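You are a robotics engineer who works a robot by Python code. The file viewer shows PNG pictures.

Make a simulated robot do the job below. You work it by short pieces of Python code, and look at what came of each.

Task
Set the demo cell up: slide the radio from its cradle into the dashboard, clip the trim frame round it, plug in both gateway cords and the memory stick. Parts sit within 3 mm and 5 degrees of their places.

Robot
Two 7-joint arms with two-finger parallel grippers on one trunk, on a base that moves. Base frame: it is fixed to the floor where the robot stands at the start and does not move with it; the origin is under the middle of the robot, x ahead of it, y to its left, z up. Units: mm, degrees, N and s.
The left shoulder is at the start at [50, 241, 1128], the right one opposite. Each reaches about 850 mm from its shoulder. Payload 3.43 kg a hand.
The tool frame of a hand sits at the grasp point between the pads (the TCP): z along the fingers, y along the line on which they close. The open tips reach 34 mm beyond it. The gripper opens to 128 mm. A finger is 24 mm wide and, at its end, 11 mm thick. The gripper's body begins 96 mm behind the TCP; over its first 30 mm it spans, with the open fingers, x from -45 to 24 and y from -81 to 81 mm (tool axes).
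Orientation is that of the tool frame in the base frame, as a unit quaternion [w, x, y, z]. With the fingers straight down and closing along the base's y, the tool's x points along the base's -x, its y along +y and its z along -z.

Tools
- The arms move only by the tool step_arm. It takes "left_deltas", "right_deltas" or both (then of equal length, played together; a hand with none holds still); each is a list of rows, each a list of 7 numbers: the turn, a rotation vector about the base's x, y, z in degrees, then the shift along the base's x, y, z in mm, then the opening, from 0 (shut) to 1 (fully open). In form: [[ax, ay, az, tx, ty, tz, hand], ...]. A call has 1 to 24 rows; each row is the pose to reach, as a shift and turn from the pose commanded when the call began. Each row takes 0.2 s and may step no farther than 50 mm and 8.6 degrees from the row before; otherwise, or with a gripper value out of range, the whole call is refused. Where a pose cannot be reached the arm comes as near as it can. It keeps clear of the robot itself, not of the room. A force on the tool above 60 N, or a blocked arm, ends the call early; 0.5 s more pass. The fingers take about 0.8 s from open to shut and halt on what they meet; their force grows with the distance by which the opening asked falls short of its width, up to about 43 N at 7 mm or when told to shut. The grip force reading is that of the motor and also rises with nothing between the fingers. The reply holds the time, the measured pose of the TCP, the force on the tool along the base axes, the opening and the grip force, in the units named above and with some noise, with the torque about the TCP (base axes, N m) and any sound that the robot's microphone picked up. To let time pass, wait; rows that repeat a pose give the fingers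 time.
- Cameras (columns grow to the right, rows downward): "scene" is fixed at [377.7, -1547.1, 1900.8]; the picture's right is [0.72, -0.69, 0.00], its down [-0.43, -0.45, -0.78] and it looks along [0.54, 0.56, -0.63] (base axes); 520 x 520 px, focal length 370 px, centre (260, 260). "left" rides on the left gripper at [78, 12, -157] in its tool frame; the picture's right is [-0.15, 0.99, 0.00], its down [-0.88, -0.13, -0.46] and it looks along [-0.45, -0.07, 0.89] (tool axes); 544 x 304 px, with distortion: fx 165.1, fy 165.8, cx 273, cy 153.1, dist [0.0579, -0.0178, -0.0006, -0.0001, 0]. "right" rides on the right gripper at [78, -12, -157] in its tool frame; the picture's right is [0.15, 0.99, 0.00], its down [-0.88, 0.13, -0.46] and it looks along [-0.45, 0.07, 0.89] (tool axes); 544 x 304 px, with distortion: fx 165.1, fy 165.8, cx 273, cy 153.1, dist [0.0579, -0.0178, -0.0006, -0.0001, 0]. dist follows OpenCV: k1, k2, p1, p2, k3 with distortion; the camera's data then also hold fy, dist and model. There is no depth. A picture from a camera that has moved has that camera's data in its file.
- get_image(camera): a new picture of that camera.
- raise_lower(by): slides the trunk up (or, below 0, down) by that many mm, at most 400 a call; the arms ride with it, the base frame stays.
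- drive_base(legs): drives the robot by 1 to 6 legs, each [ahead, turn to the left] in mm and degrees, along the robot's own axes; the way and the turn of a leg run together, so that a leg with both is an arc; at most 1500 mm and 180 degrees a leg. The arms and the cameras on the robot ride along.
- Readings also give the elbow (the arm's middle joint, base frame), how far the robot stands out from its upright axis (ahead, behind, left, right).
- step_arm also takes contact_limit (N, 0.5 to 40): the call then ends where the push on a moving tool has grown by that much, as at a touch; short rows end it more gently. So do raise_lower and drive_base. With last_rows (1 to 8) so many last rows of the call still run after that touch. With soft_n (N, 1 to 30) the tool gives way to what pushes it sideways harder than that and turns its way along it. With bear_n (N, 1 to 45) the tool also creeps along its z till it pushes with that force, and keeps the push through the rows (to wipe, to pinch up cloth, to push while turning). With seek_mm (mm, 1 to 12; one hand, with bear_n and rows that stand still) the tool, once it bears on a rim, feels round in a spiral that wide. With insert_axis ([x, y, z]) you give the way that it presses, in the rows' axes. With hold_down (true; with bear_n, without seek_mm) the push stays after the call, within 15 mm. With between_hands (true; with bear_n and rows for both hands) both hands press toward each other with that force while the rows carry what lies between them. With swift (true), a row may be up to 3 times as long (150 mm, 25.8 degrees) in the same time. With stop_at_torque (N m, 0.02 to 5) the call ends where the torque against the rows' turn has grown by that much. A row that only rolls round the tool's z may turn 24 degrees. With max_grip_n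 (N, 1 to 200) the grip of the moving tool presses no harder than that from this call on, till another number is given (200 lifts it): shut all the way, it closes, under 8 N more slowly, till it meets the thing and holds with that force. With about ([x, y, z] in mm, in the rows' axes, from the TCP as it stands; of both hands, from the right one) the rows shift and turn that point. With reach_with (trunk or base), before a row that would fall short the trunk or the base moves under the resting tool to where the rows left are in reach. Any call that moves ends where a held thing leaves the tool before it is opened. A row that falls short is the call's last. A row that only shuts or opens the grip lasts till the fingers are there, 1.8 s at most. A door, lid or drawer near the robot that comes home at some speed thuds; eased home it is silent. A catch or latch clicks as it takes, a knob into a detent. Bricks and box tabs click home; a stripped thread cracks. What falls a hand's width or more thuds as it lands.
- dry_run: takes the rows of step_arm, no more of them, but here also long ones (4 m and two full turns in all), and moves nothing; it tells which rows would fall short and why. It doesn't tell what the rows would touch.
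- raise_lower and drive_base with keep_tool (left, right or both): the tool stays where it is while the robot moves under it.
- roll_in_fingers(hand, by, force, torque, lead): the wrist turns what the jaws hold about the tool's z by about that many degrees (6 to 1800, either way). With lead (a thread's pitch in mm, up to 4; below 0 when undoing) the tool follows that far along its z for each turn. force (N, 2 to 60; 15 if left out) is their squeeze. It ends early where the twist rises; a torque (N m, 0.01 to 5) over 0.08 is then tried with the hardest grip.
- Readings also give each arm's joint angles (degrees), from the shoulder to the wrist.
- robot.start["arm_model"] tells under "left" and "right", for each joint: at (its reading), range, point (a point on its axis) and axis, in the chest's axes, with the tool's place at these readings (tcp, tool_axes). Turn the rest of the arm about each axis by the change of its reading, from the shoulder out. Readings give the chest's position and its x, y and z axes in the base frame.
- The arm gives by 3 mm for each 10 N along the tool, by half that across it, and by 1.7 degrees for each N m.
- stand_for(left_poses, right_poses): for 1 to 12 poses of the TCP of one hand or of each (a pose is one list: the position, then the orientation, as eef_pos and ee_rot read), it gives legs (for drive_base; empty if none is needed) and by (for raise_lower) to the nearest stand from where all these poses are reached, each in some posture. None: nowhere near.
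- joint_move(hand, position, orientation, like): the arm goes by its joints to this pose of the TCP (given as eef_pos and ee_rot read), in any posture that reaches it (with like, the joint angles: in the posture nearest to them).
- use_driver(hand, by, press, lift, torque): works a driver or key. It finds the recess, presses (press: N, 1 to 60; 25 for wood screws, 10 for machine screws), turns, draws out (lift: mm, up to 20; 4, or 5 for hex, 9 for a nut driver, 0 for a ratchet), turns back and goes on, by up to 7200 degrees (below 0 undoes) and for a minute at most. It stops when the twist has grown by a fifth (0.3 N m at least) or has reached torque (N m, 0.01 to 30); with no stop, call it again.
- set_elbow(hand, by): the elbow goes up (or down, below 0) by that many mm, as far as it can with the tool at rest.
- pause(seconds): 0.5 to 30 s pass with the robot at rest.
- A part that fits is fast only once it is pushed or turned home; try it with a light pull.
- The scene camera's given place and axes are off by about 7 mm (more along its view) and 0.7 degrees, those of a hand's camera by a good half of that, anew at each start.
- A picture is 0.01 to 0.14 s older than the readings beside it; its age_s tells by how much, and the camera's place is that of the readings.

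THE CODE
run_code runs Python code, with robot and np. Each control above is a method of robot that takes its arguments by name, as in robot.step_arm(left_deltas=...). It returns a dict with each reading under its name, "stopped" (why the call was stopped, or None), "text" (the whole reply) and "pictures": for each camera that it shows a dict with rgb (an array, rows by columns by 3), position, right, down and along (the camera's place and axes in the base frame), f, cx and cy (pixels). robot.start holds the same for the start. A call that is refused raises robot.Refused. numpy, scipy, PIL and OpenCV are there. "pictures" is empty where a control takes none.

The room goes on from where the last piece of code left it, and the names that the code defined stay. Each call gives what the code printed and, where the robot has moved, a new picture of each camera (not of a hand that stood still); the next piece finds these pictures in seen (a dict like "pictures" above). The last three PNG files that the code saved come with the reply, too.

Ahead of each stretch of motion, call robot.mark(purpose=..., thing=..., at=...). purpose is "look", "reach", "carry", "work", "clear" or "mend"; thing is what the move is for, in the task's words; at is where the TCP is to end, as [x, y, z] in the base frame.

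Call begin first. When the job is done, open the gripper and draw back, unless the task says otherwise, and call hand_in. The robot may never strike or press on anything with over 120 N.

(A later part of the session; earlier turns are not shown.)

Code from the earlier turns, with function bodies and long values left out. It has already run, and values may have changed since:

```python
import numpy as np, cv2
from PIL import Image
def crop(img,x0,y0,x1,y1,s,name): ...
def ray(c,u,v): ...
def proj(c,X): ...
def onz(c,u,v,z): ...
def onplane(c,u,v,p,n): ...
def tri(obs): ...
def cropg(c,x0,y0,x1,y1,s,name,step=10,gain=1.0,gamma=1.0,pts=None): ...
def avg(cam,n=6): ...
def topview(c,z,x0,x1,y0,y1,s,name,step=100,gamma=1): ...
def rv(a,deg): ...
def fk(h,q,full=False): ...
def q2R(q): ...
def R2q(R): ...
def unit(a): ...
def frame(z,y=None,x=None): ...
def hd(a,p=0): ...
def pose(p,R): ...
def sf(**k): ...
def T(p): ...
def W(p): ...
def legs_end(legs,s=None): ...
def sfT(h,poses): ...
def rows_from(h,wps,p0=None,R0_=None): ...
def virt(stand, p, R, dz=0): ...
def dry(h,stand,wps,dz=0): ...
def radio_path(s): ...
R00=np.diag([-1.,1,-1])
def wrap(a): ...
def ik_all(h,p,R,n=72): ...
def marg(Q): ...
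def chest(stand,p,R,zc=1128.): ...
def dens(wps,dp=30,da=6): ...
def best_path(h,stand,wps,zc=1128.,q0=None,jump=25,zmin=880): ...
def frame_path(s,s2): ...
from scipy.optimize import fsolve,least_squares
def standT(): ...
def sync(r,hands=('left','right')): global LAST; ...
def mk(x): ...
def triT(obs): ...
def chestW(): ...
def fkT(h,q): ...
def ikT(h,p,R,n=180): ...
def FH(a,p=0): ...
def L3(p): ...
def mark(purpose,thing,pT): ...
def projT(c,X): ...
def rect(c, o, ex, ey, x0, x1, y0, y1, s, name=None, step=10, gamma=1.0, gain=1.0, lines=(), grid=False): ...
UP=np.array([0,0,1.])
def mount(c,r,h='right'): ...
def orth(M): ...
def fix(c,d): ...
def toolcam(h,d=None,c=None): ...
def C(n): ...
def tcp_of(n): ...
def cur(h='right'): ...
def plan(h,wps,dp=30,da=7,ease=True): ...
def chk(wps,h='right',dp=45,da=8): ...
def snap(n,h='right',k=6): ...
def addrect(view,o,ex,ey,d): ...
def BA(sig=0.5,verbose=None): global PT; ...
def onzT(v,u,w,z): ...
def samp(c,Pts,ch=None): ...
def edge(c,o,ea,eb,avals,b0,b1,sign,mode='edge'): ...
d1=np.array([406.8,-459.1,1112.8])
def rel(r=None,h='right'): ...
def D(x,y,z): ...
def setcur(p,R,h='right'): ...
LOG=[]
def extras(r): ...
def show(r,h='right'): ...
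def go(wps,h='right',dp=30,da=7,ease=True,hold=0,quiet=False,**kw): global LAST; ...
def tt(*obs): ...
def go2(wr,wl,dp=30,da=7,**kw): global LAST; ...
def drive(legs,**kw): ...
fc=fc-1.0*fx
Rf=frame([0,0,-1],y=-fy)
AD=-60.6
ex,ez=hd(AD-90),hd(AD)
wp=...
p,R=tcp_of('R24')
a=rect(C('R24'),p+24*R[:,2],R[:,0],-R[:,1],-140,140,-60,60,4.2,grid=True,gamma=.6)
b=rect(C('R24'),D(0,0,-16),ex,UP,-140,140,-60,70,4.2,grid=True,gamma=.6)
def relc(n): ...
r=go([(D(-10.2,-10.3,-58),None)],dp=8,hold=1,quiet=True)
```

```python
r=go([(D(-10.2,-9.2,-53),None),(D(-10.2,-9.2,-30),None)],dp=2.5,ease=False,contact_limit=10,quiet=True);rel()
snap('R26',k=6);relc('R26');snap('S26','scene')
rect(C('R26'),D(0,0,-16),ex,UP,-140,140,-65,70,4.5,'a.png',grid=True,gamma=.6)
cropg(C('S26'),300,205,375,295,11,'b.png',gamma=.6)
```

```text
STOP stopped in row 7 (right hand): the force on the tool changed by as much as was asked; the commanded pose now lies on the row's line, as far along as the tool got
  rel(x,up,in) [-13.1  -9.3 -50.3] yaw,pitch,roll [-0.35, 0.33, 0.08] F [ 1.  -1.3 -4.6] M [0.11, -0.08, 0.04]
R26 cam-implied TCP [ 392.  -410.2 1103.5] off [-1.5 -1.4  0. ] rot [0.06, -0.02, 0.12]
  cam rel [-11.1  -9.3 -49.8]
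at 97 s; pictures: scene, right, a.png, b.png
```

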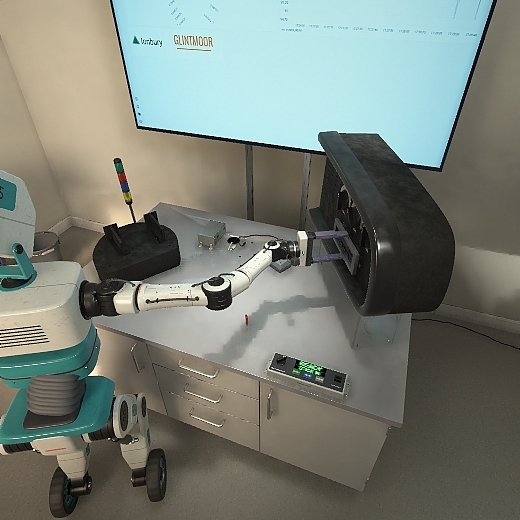

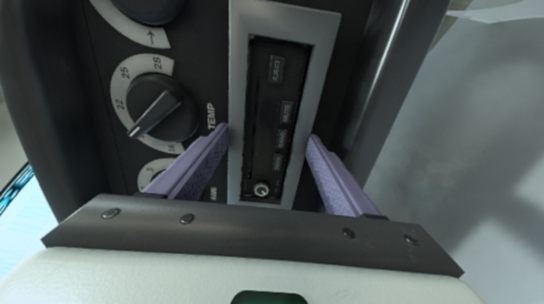

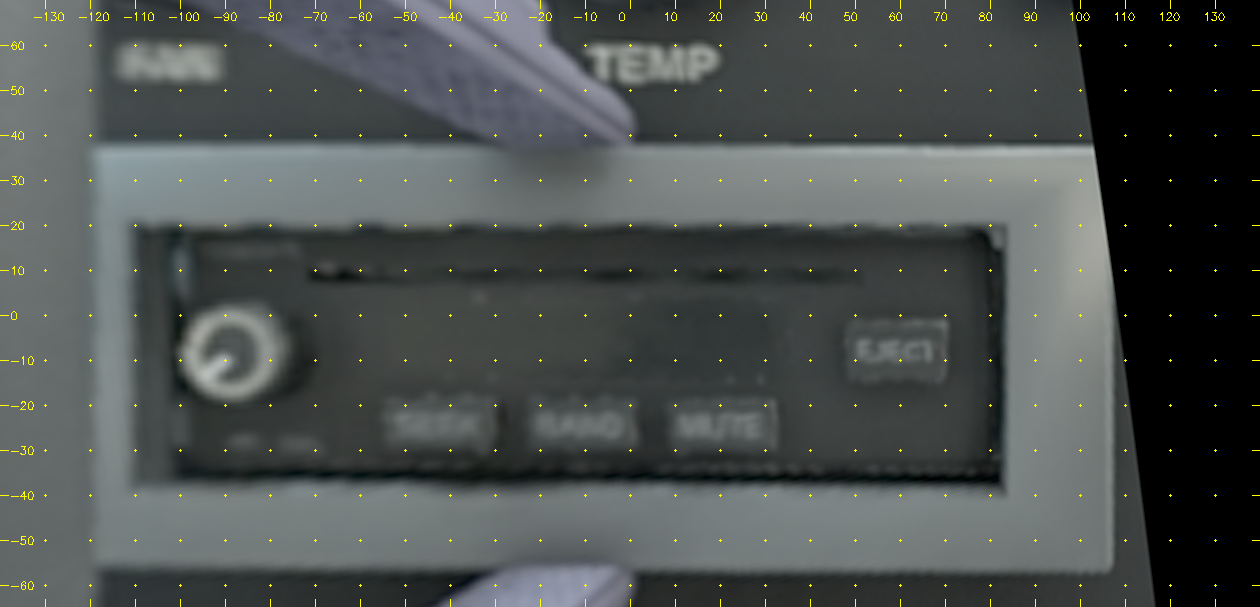

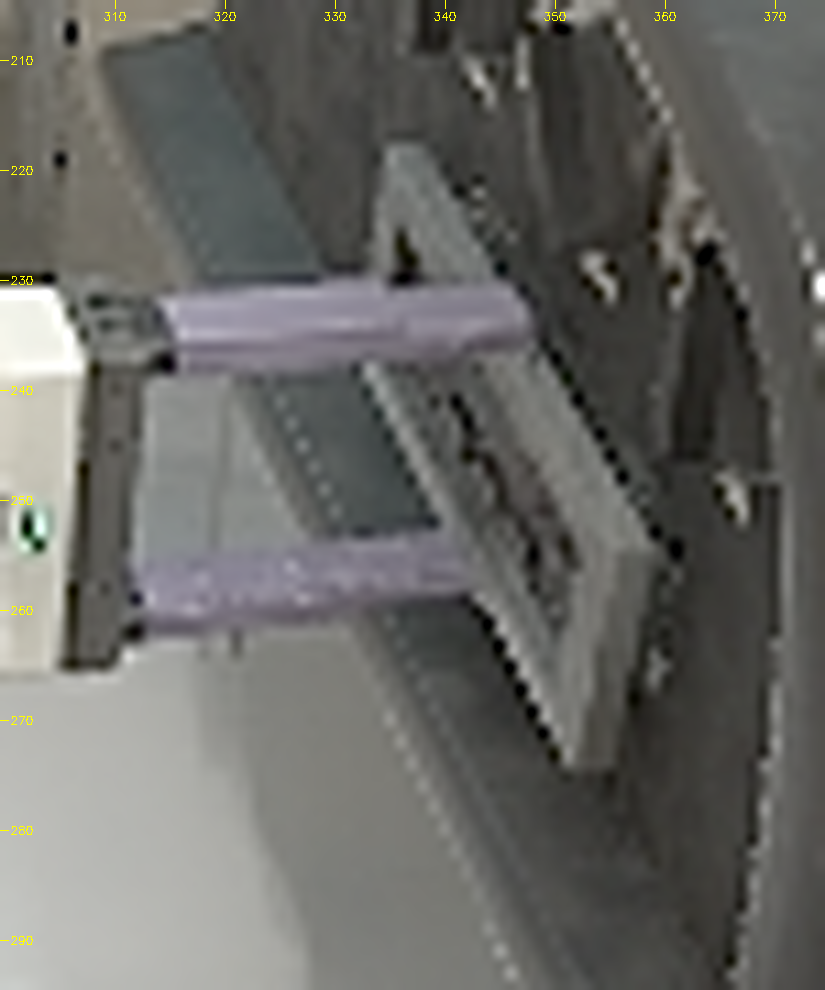

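```python
print((cur()[0]-d1)@np.stack([ex,UP,ez],1))
r=go([(D(-9.2,-7.4,-50),None),(D(-9.2,-7.2,-45),None)],dp=1,ease=False,contact_limit=9,quiet=True);rel()
snap('R27',k=6);relc('R27')
rect(C('R27'),D(0,0,-16),ex,UP,-140,140,-65,70,4.5,'a.png',grid=True,gamma=.6)
```

```text
[-10.2  -9.2 -50.3]
  rel(x,up,in) [ -9.5  -7.3 -45.6] yaw,pitch,roll [0.09, 0.14, 0.07] F [-2.  -0.6 -0.3] M [-0.03, 0.06, 0.01]
R27 cam-implied TCP [ 392.3 -414.7 1103.8] off [-0.4  0.  -1.7] rot [0.1, -0.04, 0.04]
  cam rel [ -9.1  -9.  -45.8]
at 99 s; pictures: scene, right, a.png
```

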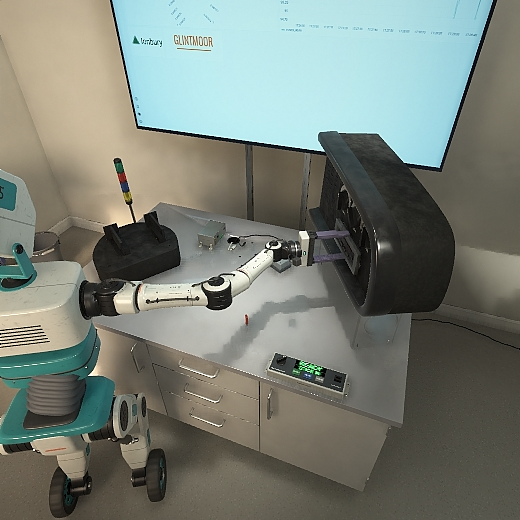

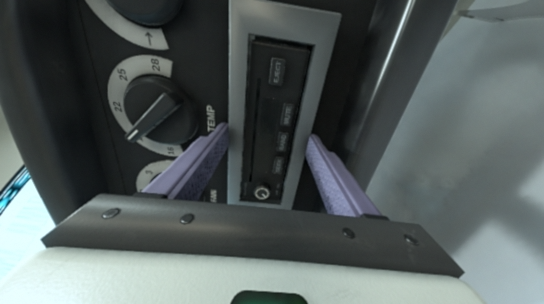

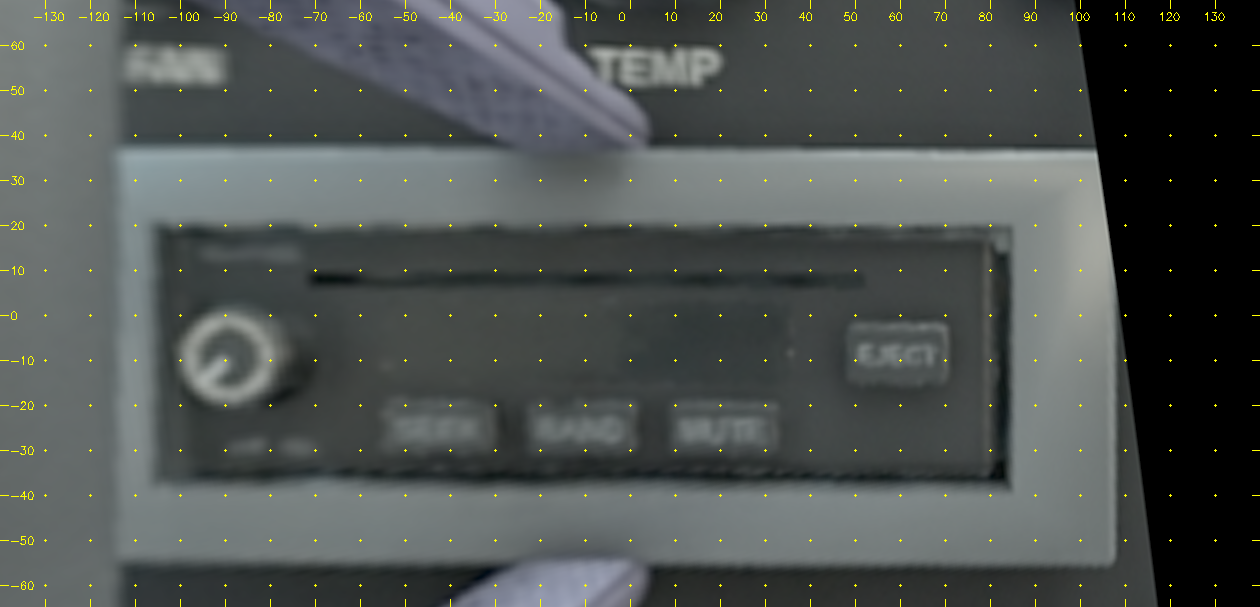

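```python
r=go([(D(-9.4,-7.2,-24),None)],dp=2,ease=False,contact_limit=30,max_grip_n=40,quiet=True);rel();print(r['right_width'],r['right_gripper_force'])
snap('R28',k=6);relc('R28');snap('S28','scene')
rect(C('R28'),D(0,0,-16),ex,UP,-140,140,-65,70,4.5,'a.png',grid=True,gamma=.6)
cropg(C('S28'),300,205,375,295,11,'b.png',gamma=.6)
rect(C('S28'),D(0,0,0),ex,UP,-170,150,-90,80,3.5,'c.png',gamma=.6,grid=True)
```

```text
** heard snap
  STOP stopped in row 11 (right hand): the force on the tool changed by as much as was asked; the commanded pose now lies on the row's line, as far along as the tool got
  rel(x,up,in) [-11.2  -7.6 -36. ] yaw,pitch,roll [-0.28, 0.14, 0.07] F [ 1.3  0.4 -7.8] M [-0.03, 0.04, 0.01]
88.9 42.2
R28 cam-implied TCP [ 398.4 -421.3 1105.1] off [-0.5  0.9 -0.1] rot [0.1, -0.0, 0.03]
  cam rel [-11.2  -7.7 -37. ]
at 102 s; pictures: scene, right, a.png, b.png, c.png
```

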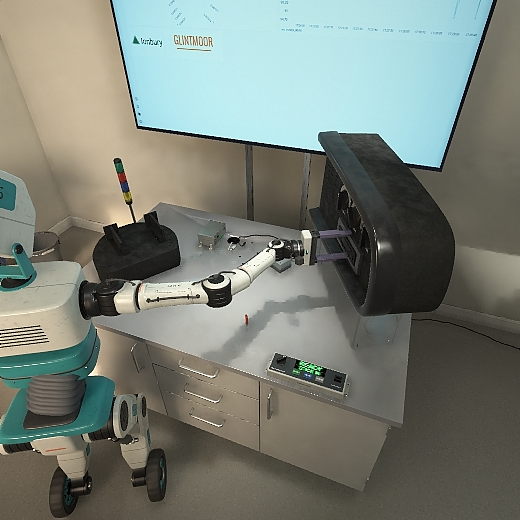

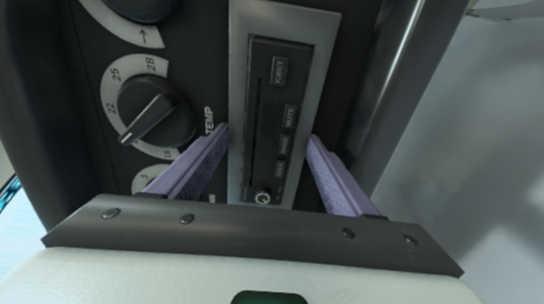

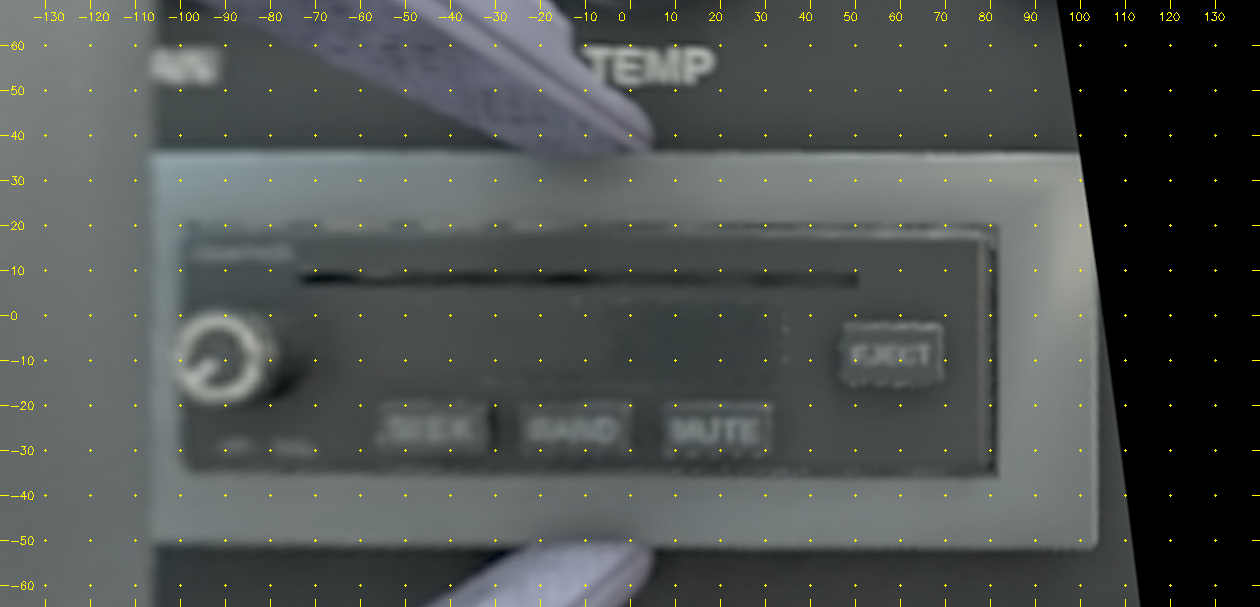

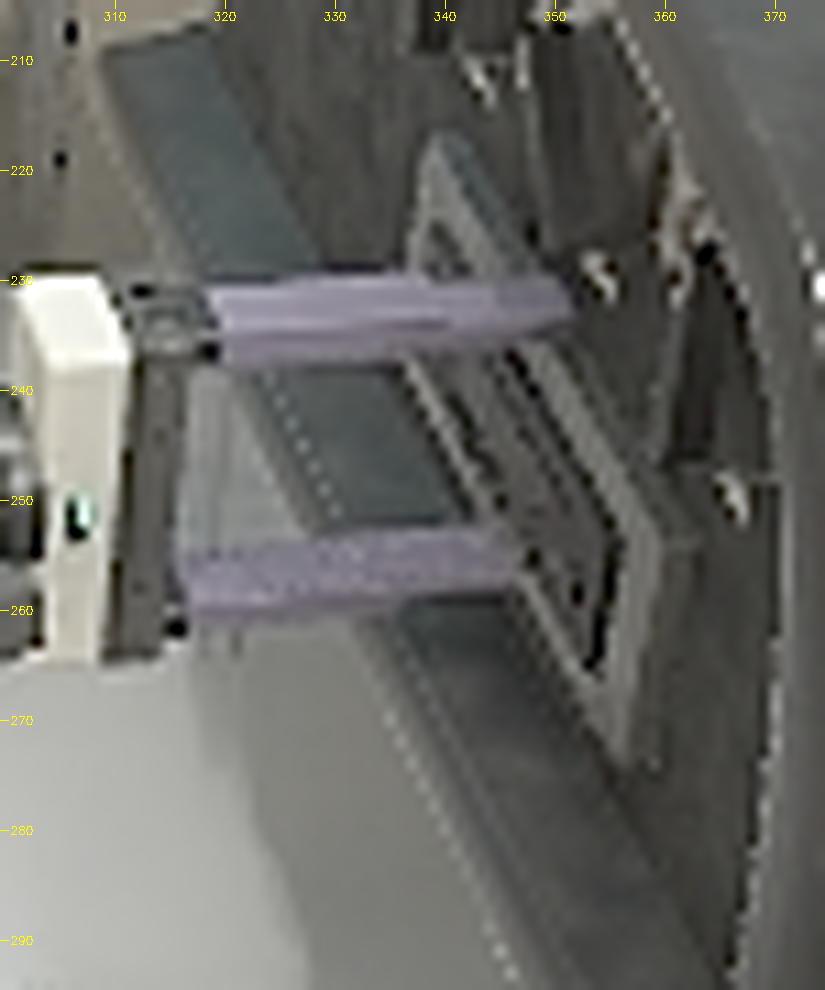

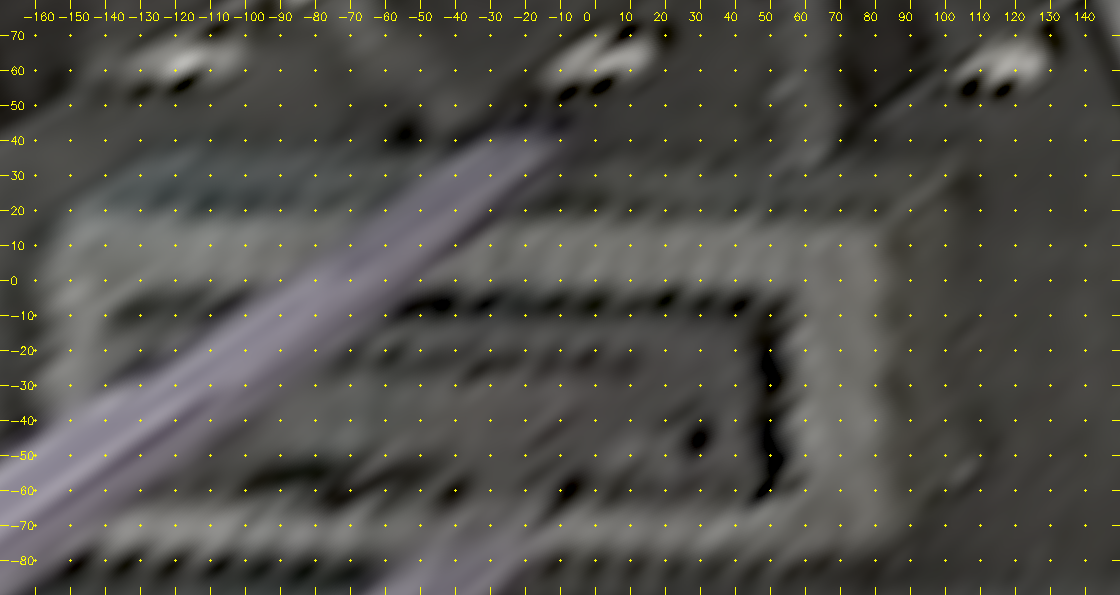

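```python
p=cur()[0];print((p-d1)@np.stack([ex,UP,ez],1))
r=go([(p-6*ez,None)],dp=.7,ease=False,contact_limit=7,quiet=True,hold=1);rel()
snap('S29','scene')
rect(C('S29'),D(0,0,0),ex,UP,-170,150,-90,80,3.5,'c.png',gamma=.6,grid=True)
print((cur()[0]-d1)@np.stack([ex,UP,ez],1))
```

```text
[ -9.3  -7.2 -36. ]
  STOP stopped in row 8 (right hand): the force on the tool changed by as much as was asked; the commanded pose now lies on the row's line, as far along as the tool got
  rel(x,up,in) [-11.2  -7.6 -36. ] yaw,pitch,roll [-0.17, 0.11, -0.03] F [-0.5  0.2  0.4] M [-0.17, 0.23, -0.11]
[ -9.3  -7.2 -36. ]
at 104 s; pictures: scene, c.png
```

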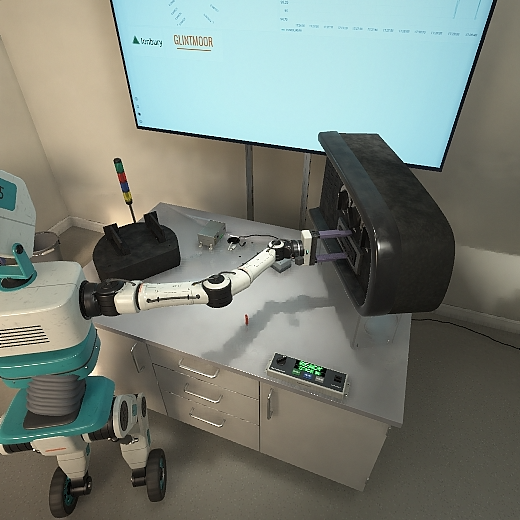

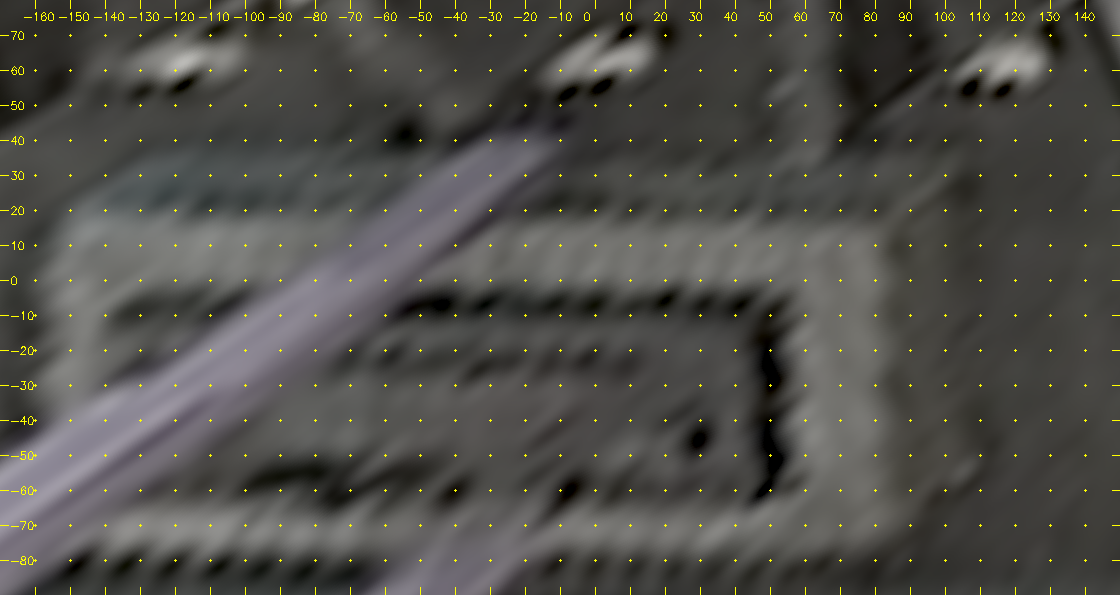

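```python
mark('clear','trim frame',D(-10,-7,-150))
r=go([(D(-10,-7.2,-37),None,106)],hold=1,quiet=True);print(r['right_width']);rel()
if r['right_width']>100:
    r=go([(D(-10,-7,-150),None,106)],dp=28)
    snap('R30');snap('S30','scene');snap('L5','left')
    rect(C('R30'),D(0,0,-14),ex,UP,-150,150,-80,80,4,'a.png',gamma=.6,grid=True)
    st=standT();RS=rv([0,0,1],st[2]);o=np.array([st[0],st[1],0.])
    cropg(C('S30'),0,250,190,520,4,'b.png')
    def rob(X): return (np.array(X)-o)@RS
    cropg(C('R20'),340,0,544,160,5,'c.png')
```

```text
105.5
  rel(x,up,in) [-10.2  -7.6 -36.5] yaw,pitch,roll [-0.28, 0.14, 0.07] F [-0.3 -0.6  0.2] M [0.0, 0.01, 0.03]
t 106.0 | T pos [ 341.7 -321.5 1105.7] z [0.491, -0.871, 0.001] y [-0.001, -0.001, -1.0] 
  F(T) [-0.1  0.6  1.2] M(T) [0.01, -0.04, 0.05] w 105.5 gf 0.0 q [79.2, 111.7, -88.2, 92.4, 0.7, -71.1, 8.9] elbow [ -69.8 -149.9 1146.1] chest z 1129.2
R30 cam-implied TCP [ 342.1 -323.5 1104.9] off [ 0.4 -2.  -0.8] rot [0.07, -0.05, 0.0]
L5 cam-implied TCP [-144.3  699.7 1132.5] off [ 1.4  1.9 -1.7] rot [0.04, -0.06, -0.08]
at 106 s; pictures: scene, right, a.png, b.png, c.png
```

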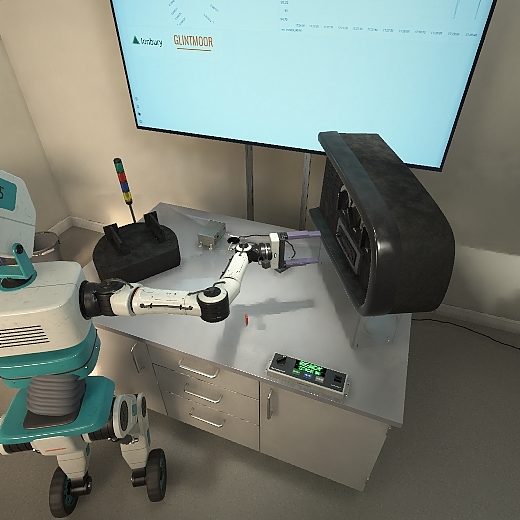

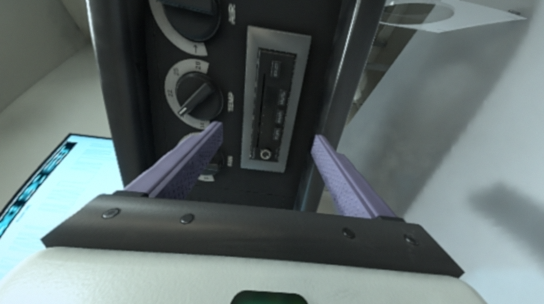

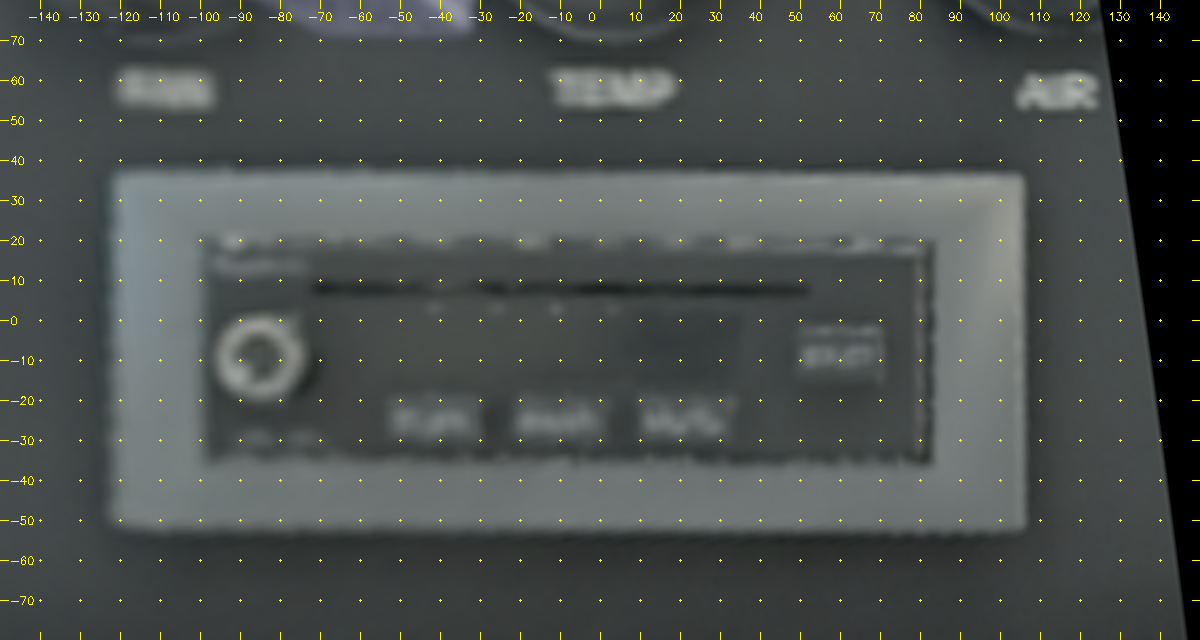

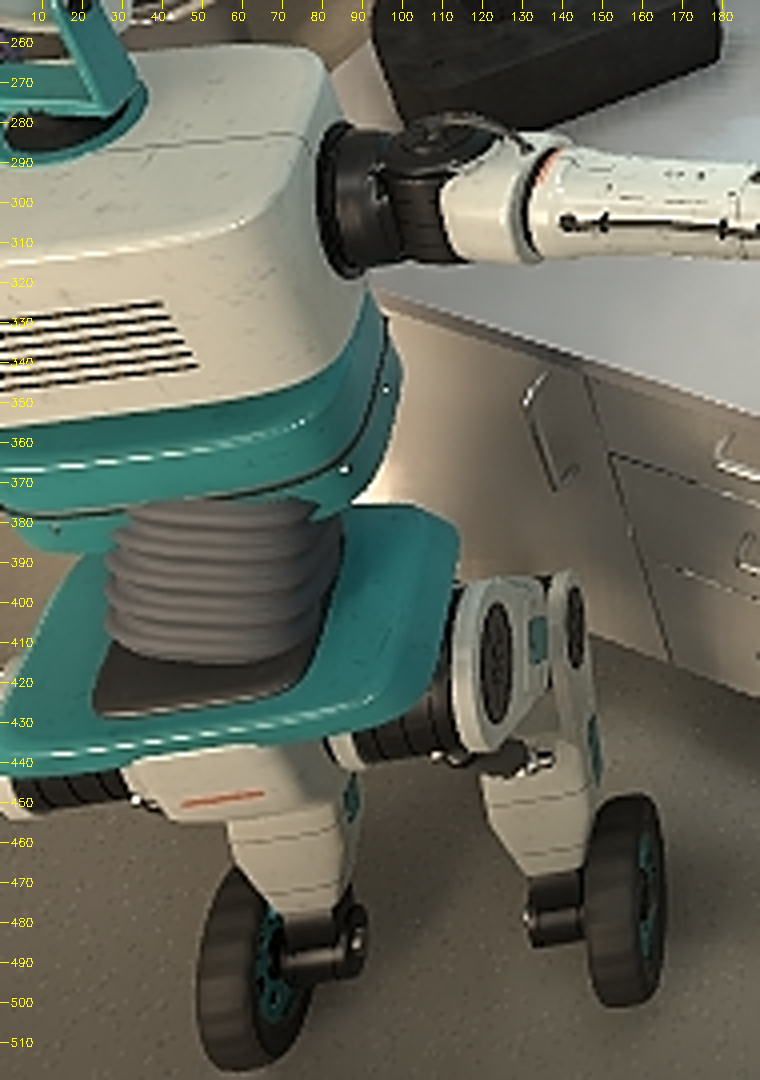

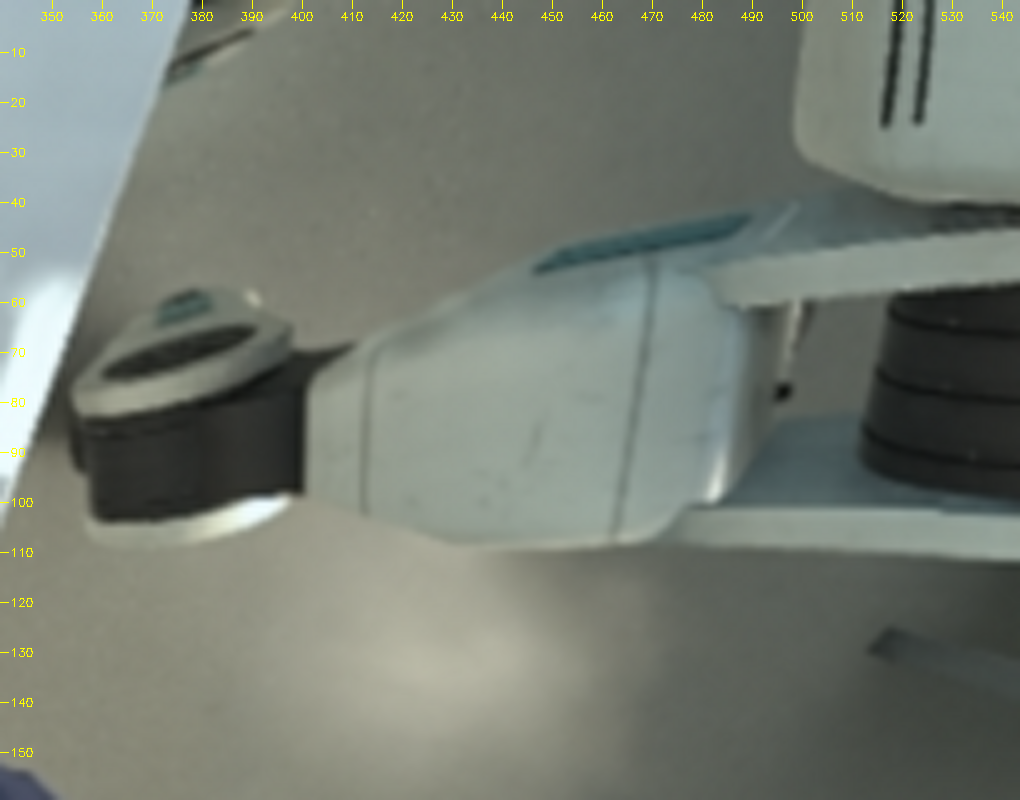

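```python
print('wheel outer',rob(onzT('S30',163,473,105)),rob(onzT('S30',165.5,475,105)),'left',rob(onzT('S30',49,497,105)))
for z in (600,650,700): print(z,'hip',rob(onzT('S30',124,415,z)),'plate',rob(onzT('S30',114,388,z+60)),rob(onzT('S30',104,425,z+60)),rob(onzT('S30',55,449,z)))
print('knee',rob(onzT('S30',144,406,390)))
print('chest',rob(onzT('S30',80,263,1195)),rob(onzT('S30',66,305,1195)),rob(onzT('S30',100,340,950)),rob(onzT('S30',88,368,950)))
print('cab bottom corner',onzT('L0',254,105,60),onzT('L0',254,105,0),onzT('R0',288,101,60),onzT('R0',288,101,0), tt(('L0',254,105),('R0',288,101.5),('S0',92,387)))
print('cab top corner',onzT('L5',264,136,730),onzT('L5',271.5,138,730),onzT('L5',271.5,142,760))
print('left edge',onzT('L0',287,192,760),onzT('S0',160.5,202,760),onzT('R0',329,212,760))
ZT=760
def plug_poses():
    return dict(rjI=([665,200,838],frame([0,0,-1],y=[1,0,0])),dcI=([741,200,838],frame([0,0,-1],y=[1,0,0])),
      rjP=([660,150,795],frame(hd(-90,-78),y=[0,-1,0])),dcP=([706,110,795],frame(hd(-90,-75),y=[0,-1,0])))
for k,v in plug_poses().items(): print(k,sfT('right',[v]),sfT('left',[v]))
rect(C('R19'),[690,225,800],[1,0,0],UP,-100,100,-50,50,5,'a.png',grid=True)
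rect(C('S0'),[690,225,800],[1,0,0],UP,-100,100,-50,50,5,'b.png',grid=True)
a=[rect(C(v),[690,150,766],[0,-1,0],[1,0,0],-90,90,-100,90,3.3,grid=True,step=20) for v in ('R19','S0')]
Image.fromarray(np.hstack(a)).save('c.png')
```

```text
wheel outer [ -41.4 -218.2  105. ] [ -51.7 -229.7  105. ] left [-61.4 265.7 105. ]
600 hip [ -21.5 -156.8  600. ] plate [  58.9 -124.3  660. ] [ -83.3 -110.7  660. ] [-110.5   63.5  600. ]
650 hip [ -51.  -171.7  650. ] plate [  24.8 -141.2  710. ] [-111.8 -128.2  710. ] [-136.6   40.2  650. ]
700 hip [ -80.5 -186.6  700. ] plate [  -9.4 -158.1  760. ] [-140.3 -145.6  760. ] [-162.7   16.9  700. ]
knee [ 131.3 -175.9  390. ]
chest [ 148.5 -141.6 1195. ] [ -30.4 -142.6 1195. ] [  48.3 -152.1  950. ] [ -56.7 -134.6  950. ]
cab bottom corner [ 26.7 715.4  60. ] [ 32.4 703.7   0. ] [ 29.  736.7  60. ] [ 40.8 739.2   0. ] (array([ 20.8, 728.9, 103.2]), [5.3, 5.9, 4.8])
cab top corner [ -4.8 722.  730. ] [ -7.4 749.9 730. ] [ -4.7 751.1 760. ]
left edge [307.6 757.3 760. ] [921.8 740.1 760. ] [397.  750.6 760. ]
rjI None None
dcI None None
rjP None None
dcP None None
at 106 s; pictures: scene, a.png, b.png, c.png
```

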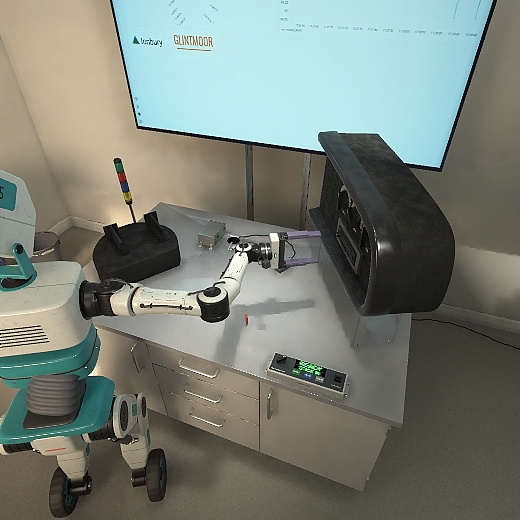

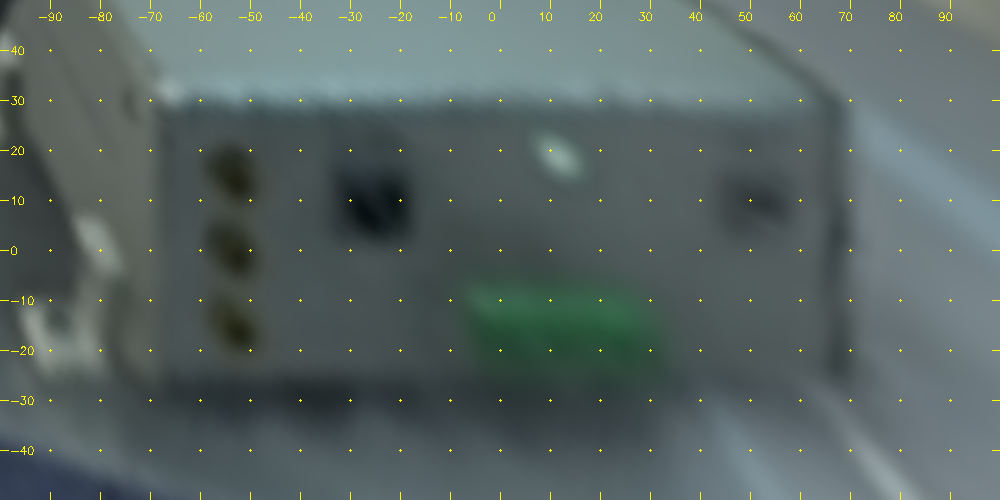

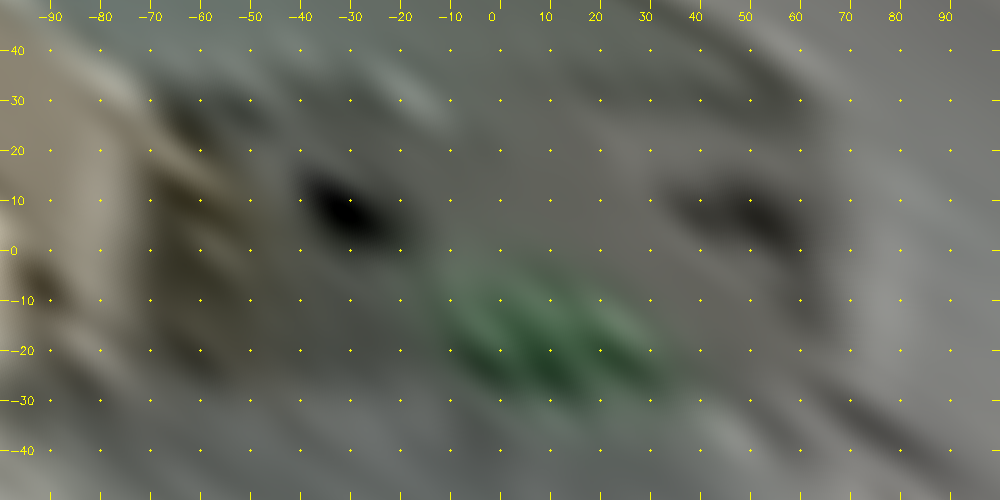

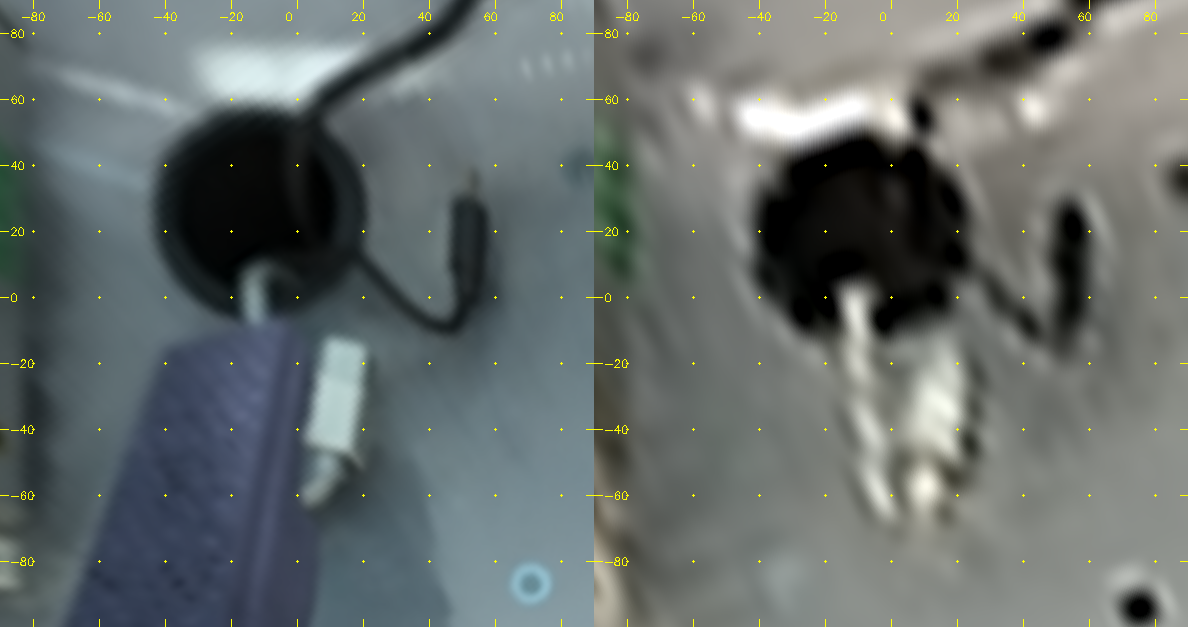

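```python
st=standT();RS=rv([0,0,1],st[2]);o=np.array([st[0],st[1],0.])
ptr=o+RS@[100,-650,1045];Rtr=RS@R00
chk([(ptr,Rtr)])
RI=frame([0,0,-1],y=[-1,0,0])
def RP(yaw=0,roll=0,tilt=0): return rv([0,0,1],yaw)@rv([1,0,0],-roll)@rv([0,1,0],tilt)@R00
print(RP(0,15),RP(0,0,15))
for st2 in ((696,995,-5),(696,1010,-5)):
  for zc in (1128,1060):
    print(st2,zc)
    wp=[([700,330,900],RP()),([660,146,850],RP(-8,9)),([660,142,795],RP(-8,9)),([660,150,840],RP(40,5)),([665,185,840],RI),([665,205,840],RI)]
    print(' rj',dry('right',st2,wp,zc-1129)['text'][:250])
    m,Q=best_path('right',st2,wp,zc,jump=40);print(m,None if Q is None else Q[[0,-8,-1]].round())
    wp=[([700,330,900],RP()),([706,110,850],RP(0,15)),([706,107,795],RP(0,15)),([720,150,840],RP(40,5)),([741,185,840],RI),([741,205,840],RI)]
    print(' dc',dry('right',st2,wp,zc-1129)['text'][:250])
```

```text
every row is in reach
[[-1.   0.   0. ]
 [ 0.   1.  -0.3]
 [ 0.  -0.3 -1. ]] [[-1.   0.  -0.3]
 [ 0.   1.   0. ]
 [ 0.3  0.  -1. ]]
(696, 995, -5) 1128
 rj every row is in reach
34.21394716699485 [[ 116.   39.   90.  100.   72.   71.   39.  255. -451.  101.]
 [ 129.   75.   98.   40.   51.   69.   10.   98. -546.   35.]
 [ 129.   66.   97.   59.   51.   64.  -29.  137. -532.   67.]]
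 dc every row is in reach
(696, 995, -5) 1060
 rj every row is in reach
35.642262671827496 [[ 128.   34.   81.   99.   60.   73.   44.  240. -433.  154.]
 [ 131.   70.   83.   42.   61.   79.    8.  113. -540.   58.]
 [ 128.   61.   86.   60.   59.   75.  -32.  155. -521.   84.]]
 dc every row is in reach
(696, 1010, -5) 1128
 rj every row is in reach
19.11470549431438 [[ 119.   41.   90.   96.   69.   69.   42.  244. -459.  109.]
 [ 139.   81.   97.   28.   39.   72.   17.   70. -551.   19.]
 [ 142.   69.   95.   52.   37.   63.  -22.  107. -538.   70.]]
 dc every row is in reach
(696, 1010, -5) 1060
 rj every row is in reach
22.124973910184224 [[ 126.   37.   80.   95.   62.   75.   45.  239. -442.  143.]
 [ 143.   75.   80.   30.   51.   80.   14.   83. -546.   50.]
 [ 135.   64.   86.   53.   52.   74.  -27.  134. -528.   85.]]
 dc every row is in reach
at 106 s; pictures: scene
```

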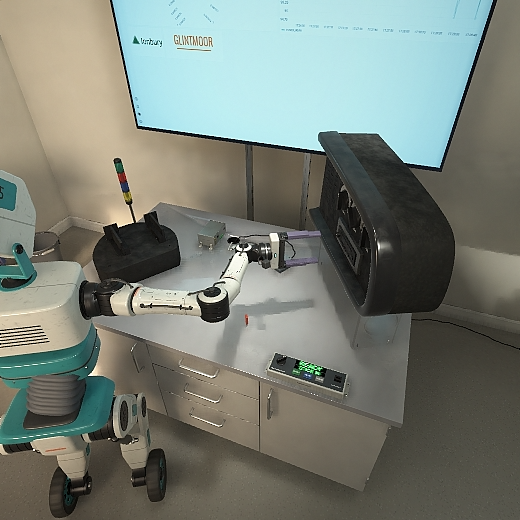

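```python
mark('reach','gateway cords',[660,142,795])
r=go([(ptr,Rtr,50)],dp=35,da=8)
def trunk(by,**kw):
    r=robot.raise_lower(by=float(by),**kw);sync(r);LOG.append(r);extras(r);print('stop',r['stopped'],r['chest position'],r['stands out']);return r
r=trunk(98);show(r)
def robo(p):
    st=standT();return (T(p)-[st[0],st[1],0])@rv([0,0,1],st[2])
print('elbow',robo(r['right_elbow']),'hand',robo(r['right_eef_pos']),'left elbow',robo(r['left_elbow']))
```

```text
t 108.9 | T pos [ 111.9 -175.7 1046. ] z [0.006, 0.0, -1.0] y [-0.501, 0.866, -0.003] 
  F(T) [ 0.3 -0.8  0.1] M(T) [-0.01, 0.04, 0.01] w 49.6 gf 0.1 q [74.7, 131.7, -60.0, 95.6, 102.5, -106.9, -31.8] elbow [-172.  -148.  1190.9] chest z 1129.4
stop None [377.5, -584.7, 1227.5] [355.0, 280.0, 550.0, 715.0]
t 110.7 | T pos [ 111.6 -176.3 1144.2] z [0.002, 0.0, -1.0] y [-0.501, 0.865, -0.001] 
  F(T) [0.1 0.3 0.4] M(T) [0.0, -0.01, -0.01] w 49.6 gf 0.0 q [75.0, 131.6, -60.1, 95.8, 102.3, -107.0, -31.7] elbow [-174.9 -147.1 1289.2] chest z 1227.5
elbow [-135.1 -480.7 1289.2] hand [  99.  -648.5 1144.2] left elbow [ 199.1  489.1 1349.7]
at 111 s; pictures: scene, right, left
```

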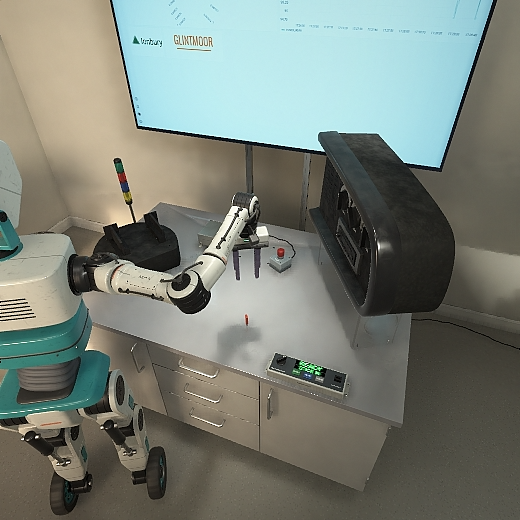

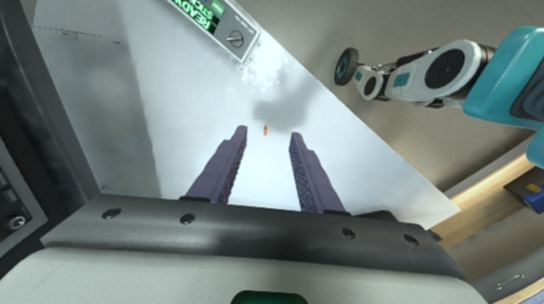

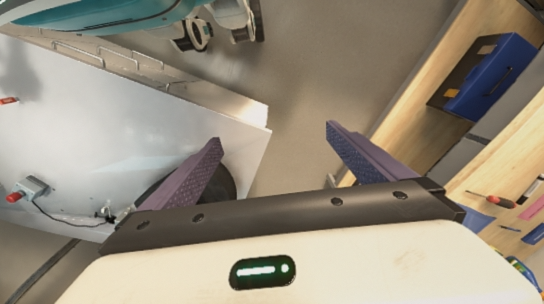

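```python
snap('R31',k=8);snap('L6','left')
rect(C('R31'),[60,-400,800],[0,-1,0],[1,0,0],-150,130,-70,70,4,'a.png',grid=False)
print('wheel',robo(W(onzT('R31',342,68,100))),[robo(W(onzT('R31',342,68,z))) for z in (80,120)])
Q,E=ikT('right',*cur(),n=72);k=(Q[:,1]>90)&(Q[:,5]<0);print(np.c_[Q[k],E[k]].round())
```

```text
R31 cam-implied TCP [ 111.8 -174.8 1144.7] off [0.2 1.5 0.5] rot [0.07, -0.11, -0.02]
L6 cam-implied TCP [-145.2  699.7 1231.4] off [-0.3  1.2 -1.3] rot [0.08, 0.0, 0.0]
wheel [ -21.2 -206.7  100. ] [array([ -22. , -199.2,   80. ]), array([ -20.3, -214.2,  120. ])]
[[  38.  147.  -66.   96.  131.  -78.  -46.  -96. -427.  202.]
 [  42.  145.  -64.   96.  127.  -81.  -44. -106. -433.  188.]
 [  46.  143.  -63.   96.  124.  -84.  -42. -114. -440.  173.]
 [  50.  142.  -62.   96.  120.  -87.  -40. -122. -447.  157.]
 [  54.  140.  -62.   96.  117.  -90.  -38. -127. -454.  141.]
 [  58.  138.  -61.   96.  114.  -94.  -36. -132. -460.  124.]
 [  62.  137.  -60.   96.  111.  -97.  -35. -134. -467.  107.]
 [  67.  135.  -60.   96.  108. -101.  -34. -135. -474.   90.]
 [  71.  133.  -60.   96.  105. -104.  -32. -135. -480.   73.]
 [  76.  131.  -60.   96.  101. -108.  -32. -133. -486.   55.]
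 [  81.  129.  -60.   96.   98. -112.  -31. -129. -492.   38.]]
at 111 s; pictures: a.png
```

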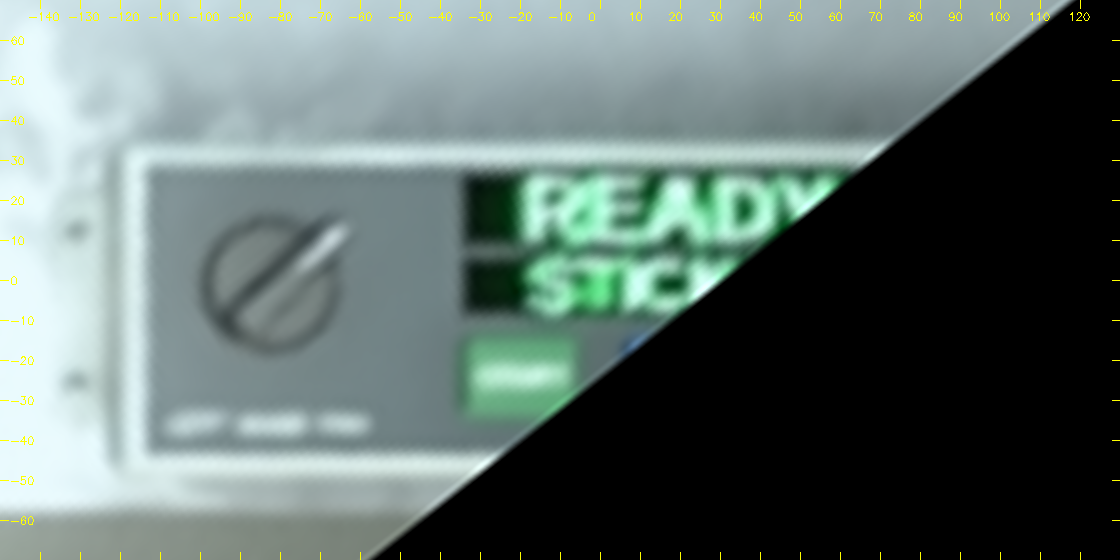

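```python
r=robot.set_elbow(hand='right',by=110.);sync(r);extras(r);show(r);print(robo(r['right_elbow']))
st=standT();goal=(200,1040,-5)
def mk(x): return [[0,x[0]-st[2]],[x[1],0],[np.radians(x[0]+5)*290,-5-x[0]],[x[2],0]]
x=least_squares(lambda x:np.r_[np.array(legs_end(mk(x),st)[:2])-goal[:2],x[0]-92],[92,400,200]).x;legs=mk(x)
print(legs,[np.round(legs_end(legs[:k],st)) for k in (1,2,3,4)])
r=drive(legs);show(r)
```

```text
t 112.0 | T pos [ 111.7 -176.3 1144.7] z [0.0, -0.002, -1.0] y [-0.501, 0.865, -0.002] 
  F(T) [-0.7 -0.3  0.7] M(T) [0.01, 0.03, 0.0] w 49.6 gf 0.0 q [45.4, 143.5, -63.3, 95.7, 124.1, -83.7, -41.7] elbow [-180.  -102.5 1400.8] chest z 1227.2
[-117.4 -439.5 1400.8]
[[0, np.float64(62.2)], [np.float64(421.1432152301839), 0], [np.float64(490.9611185860049), np.float64(-97.0)], [np.float64(196.93870035255267), 0]] [array([-297.,  337.,   92.]), array([-311.,  758.,   92.]), array([   4., 1057.,   -5.]), array([ 200., 1040.,   -5.])]
  ** cut short leg 3
stop None stand [ 203.7 1048.6   -5.1] [355.0, 280.0, 550.0, 715.0]
t 122.9 | T pos [ 241.7  389.  1143.8] z [-0.003, -0.003, -1.0] y [0.087, 0.996, -0.004] 
  F(T) [ 0.2  0.  -0.4] M(T) [0.01, -0.02, 0.0] w 49.6 gf 0.0 q [45.5, 143.4, -63.2, 95.9, 123.7, -83.8, -41.4] elbow [  47.7  617.6 1402.9] chest z 1227.0
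at 123 s; pictures: scene, right, left
```

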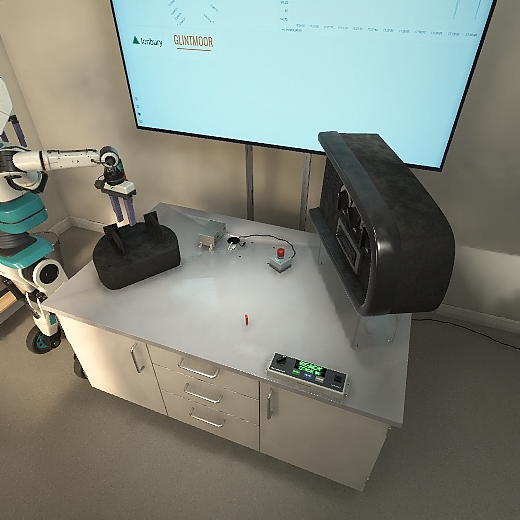

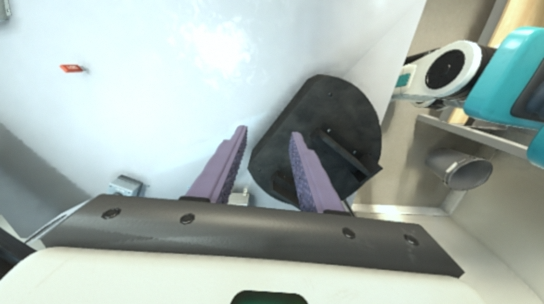

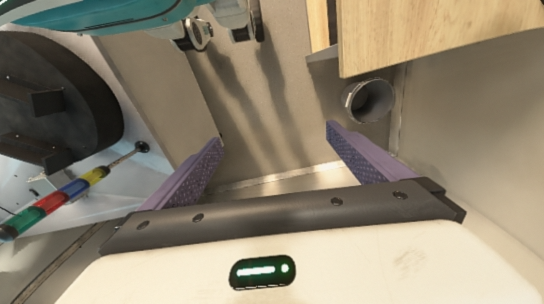

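```python
snap('R32',k=6);snap('L7','left',k=8);snap('S32','scene')
cropg(C('L7'),90,0,280,150,6,'a.png',gamma=.7)
cropg(C('S32'),10,250,120,400,6,'b.png',gamma=.7)
cropg(C('L6'),160,0,280,70,9,'c.png',gamma=.7,step=5)
print('light base',onzT('L7',142,146.5,765),'light',projT(C('L7'),[[605,693,1172],[605,693,765]]))
print('top edge',onzT('L7',93,38,760),onzT('L7',173,167,760),onzT('R32',426,0,760),onzT('R32',385,130,760))
for z in (0,50,100): print(z,onzT('L7',187,55,z),onzT('L7',221,136,z))
```

```text
R32 cam-implied TCP [ 242.5  389.6 1142.8] off [ 0.8  0.7 -1. ] rot [-0.03, 0.03, 0.14]
L7 cam-implied TCP [ 532.3 1253.9 1232.3] off [0.4 0.8 0.6] rot [-0.08, 0.03, 0.02]
light base [611.1 695.1 765. ] light [[ -6.5 233.1]
 [140.6 145.2]]
top edge [258.3 758.8 760. ] [729.4 760.5 760. ] [ 15.5 752.3 760. ] [337.2 773.4 760. ]
0 [240.4 701.8   0. ] [863.6 702.8   0. ]
50 [248.3 722.3  50. ] [849.1 723.3  50. ]
100 [256.3 742.8 100. ] [834.6 743.7 100. ]
at 123 s; pictures: a.png, b.png, c.png
```

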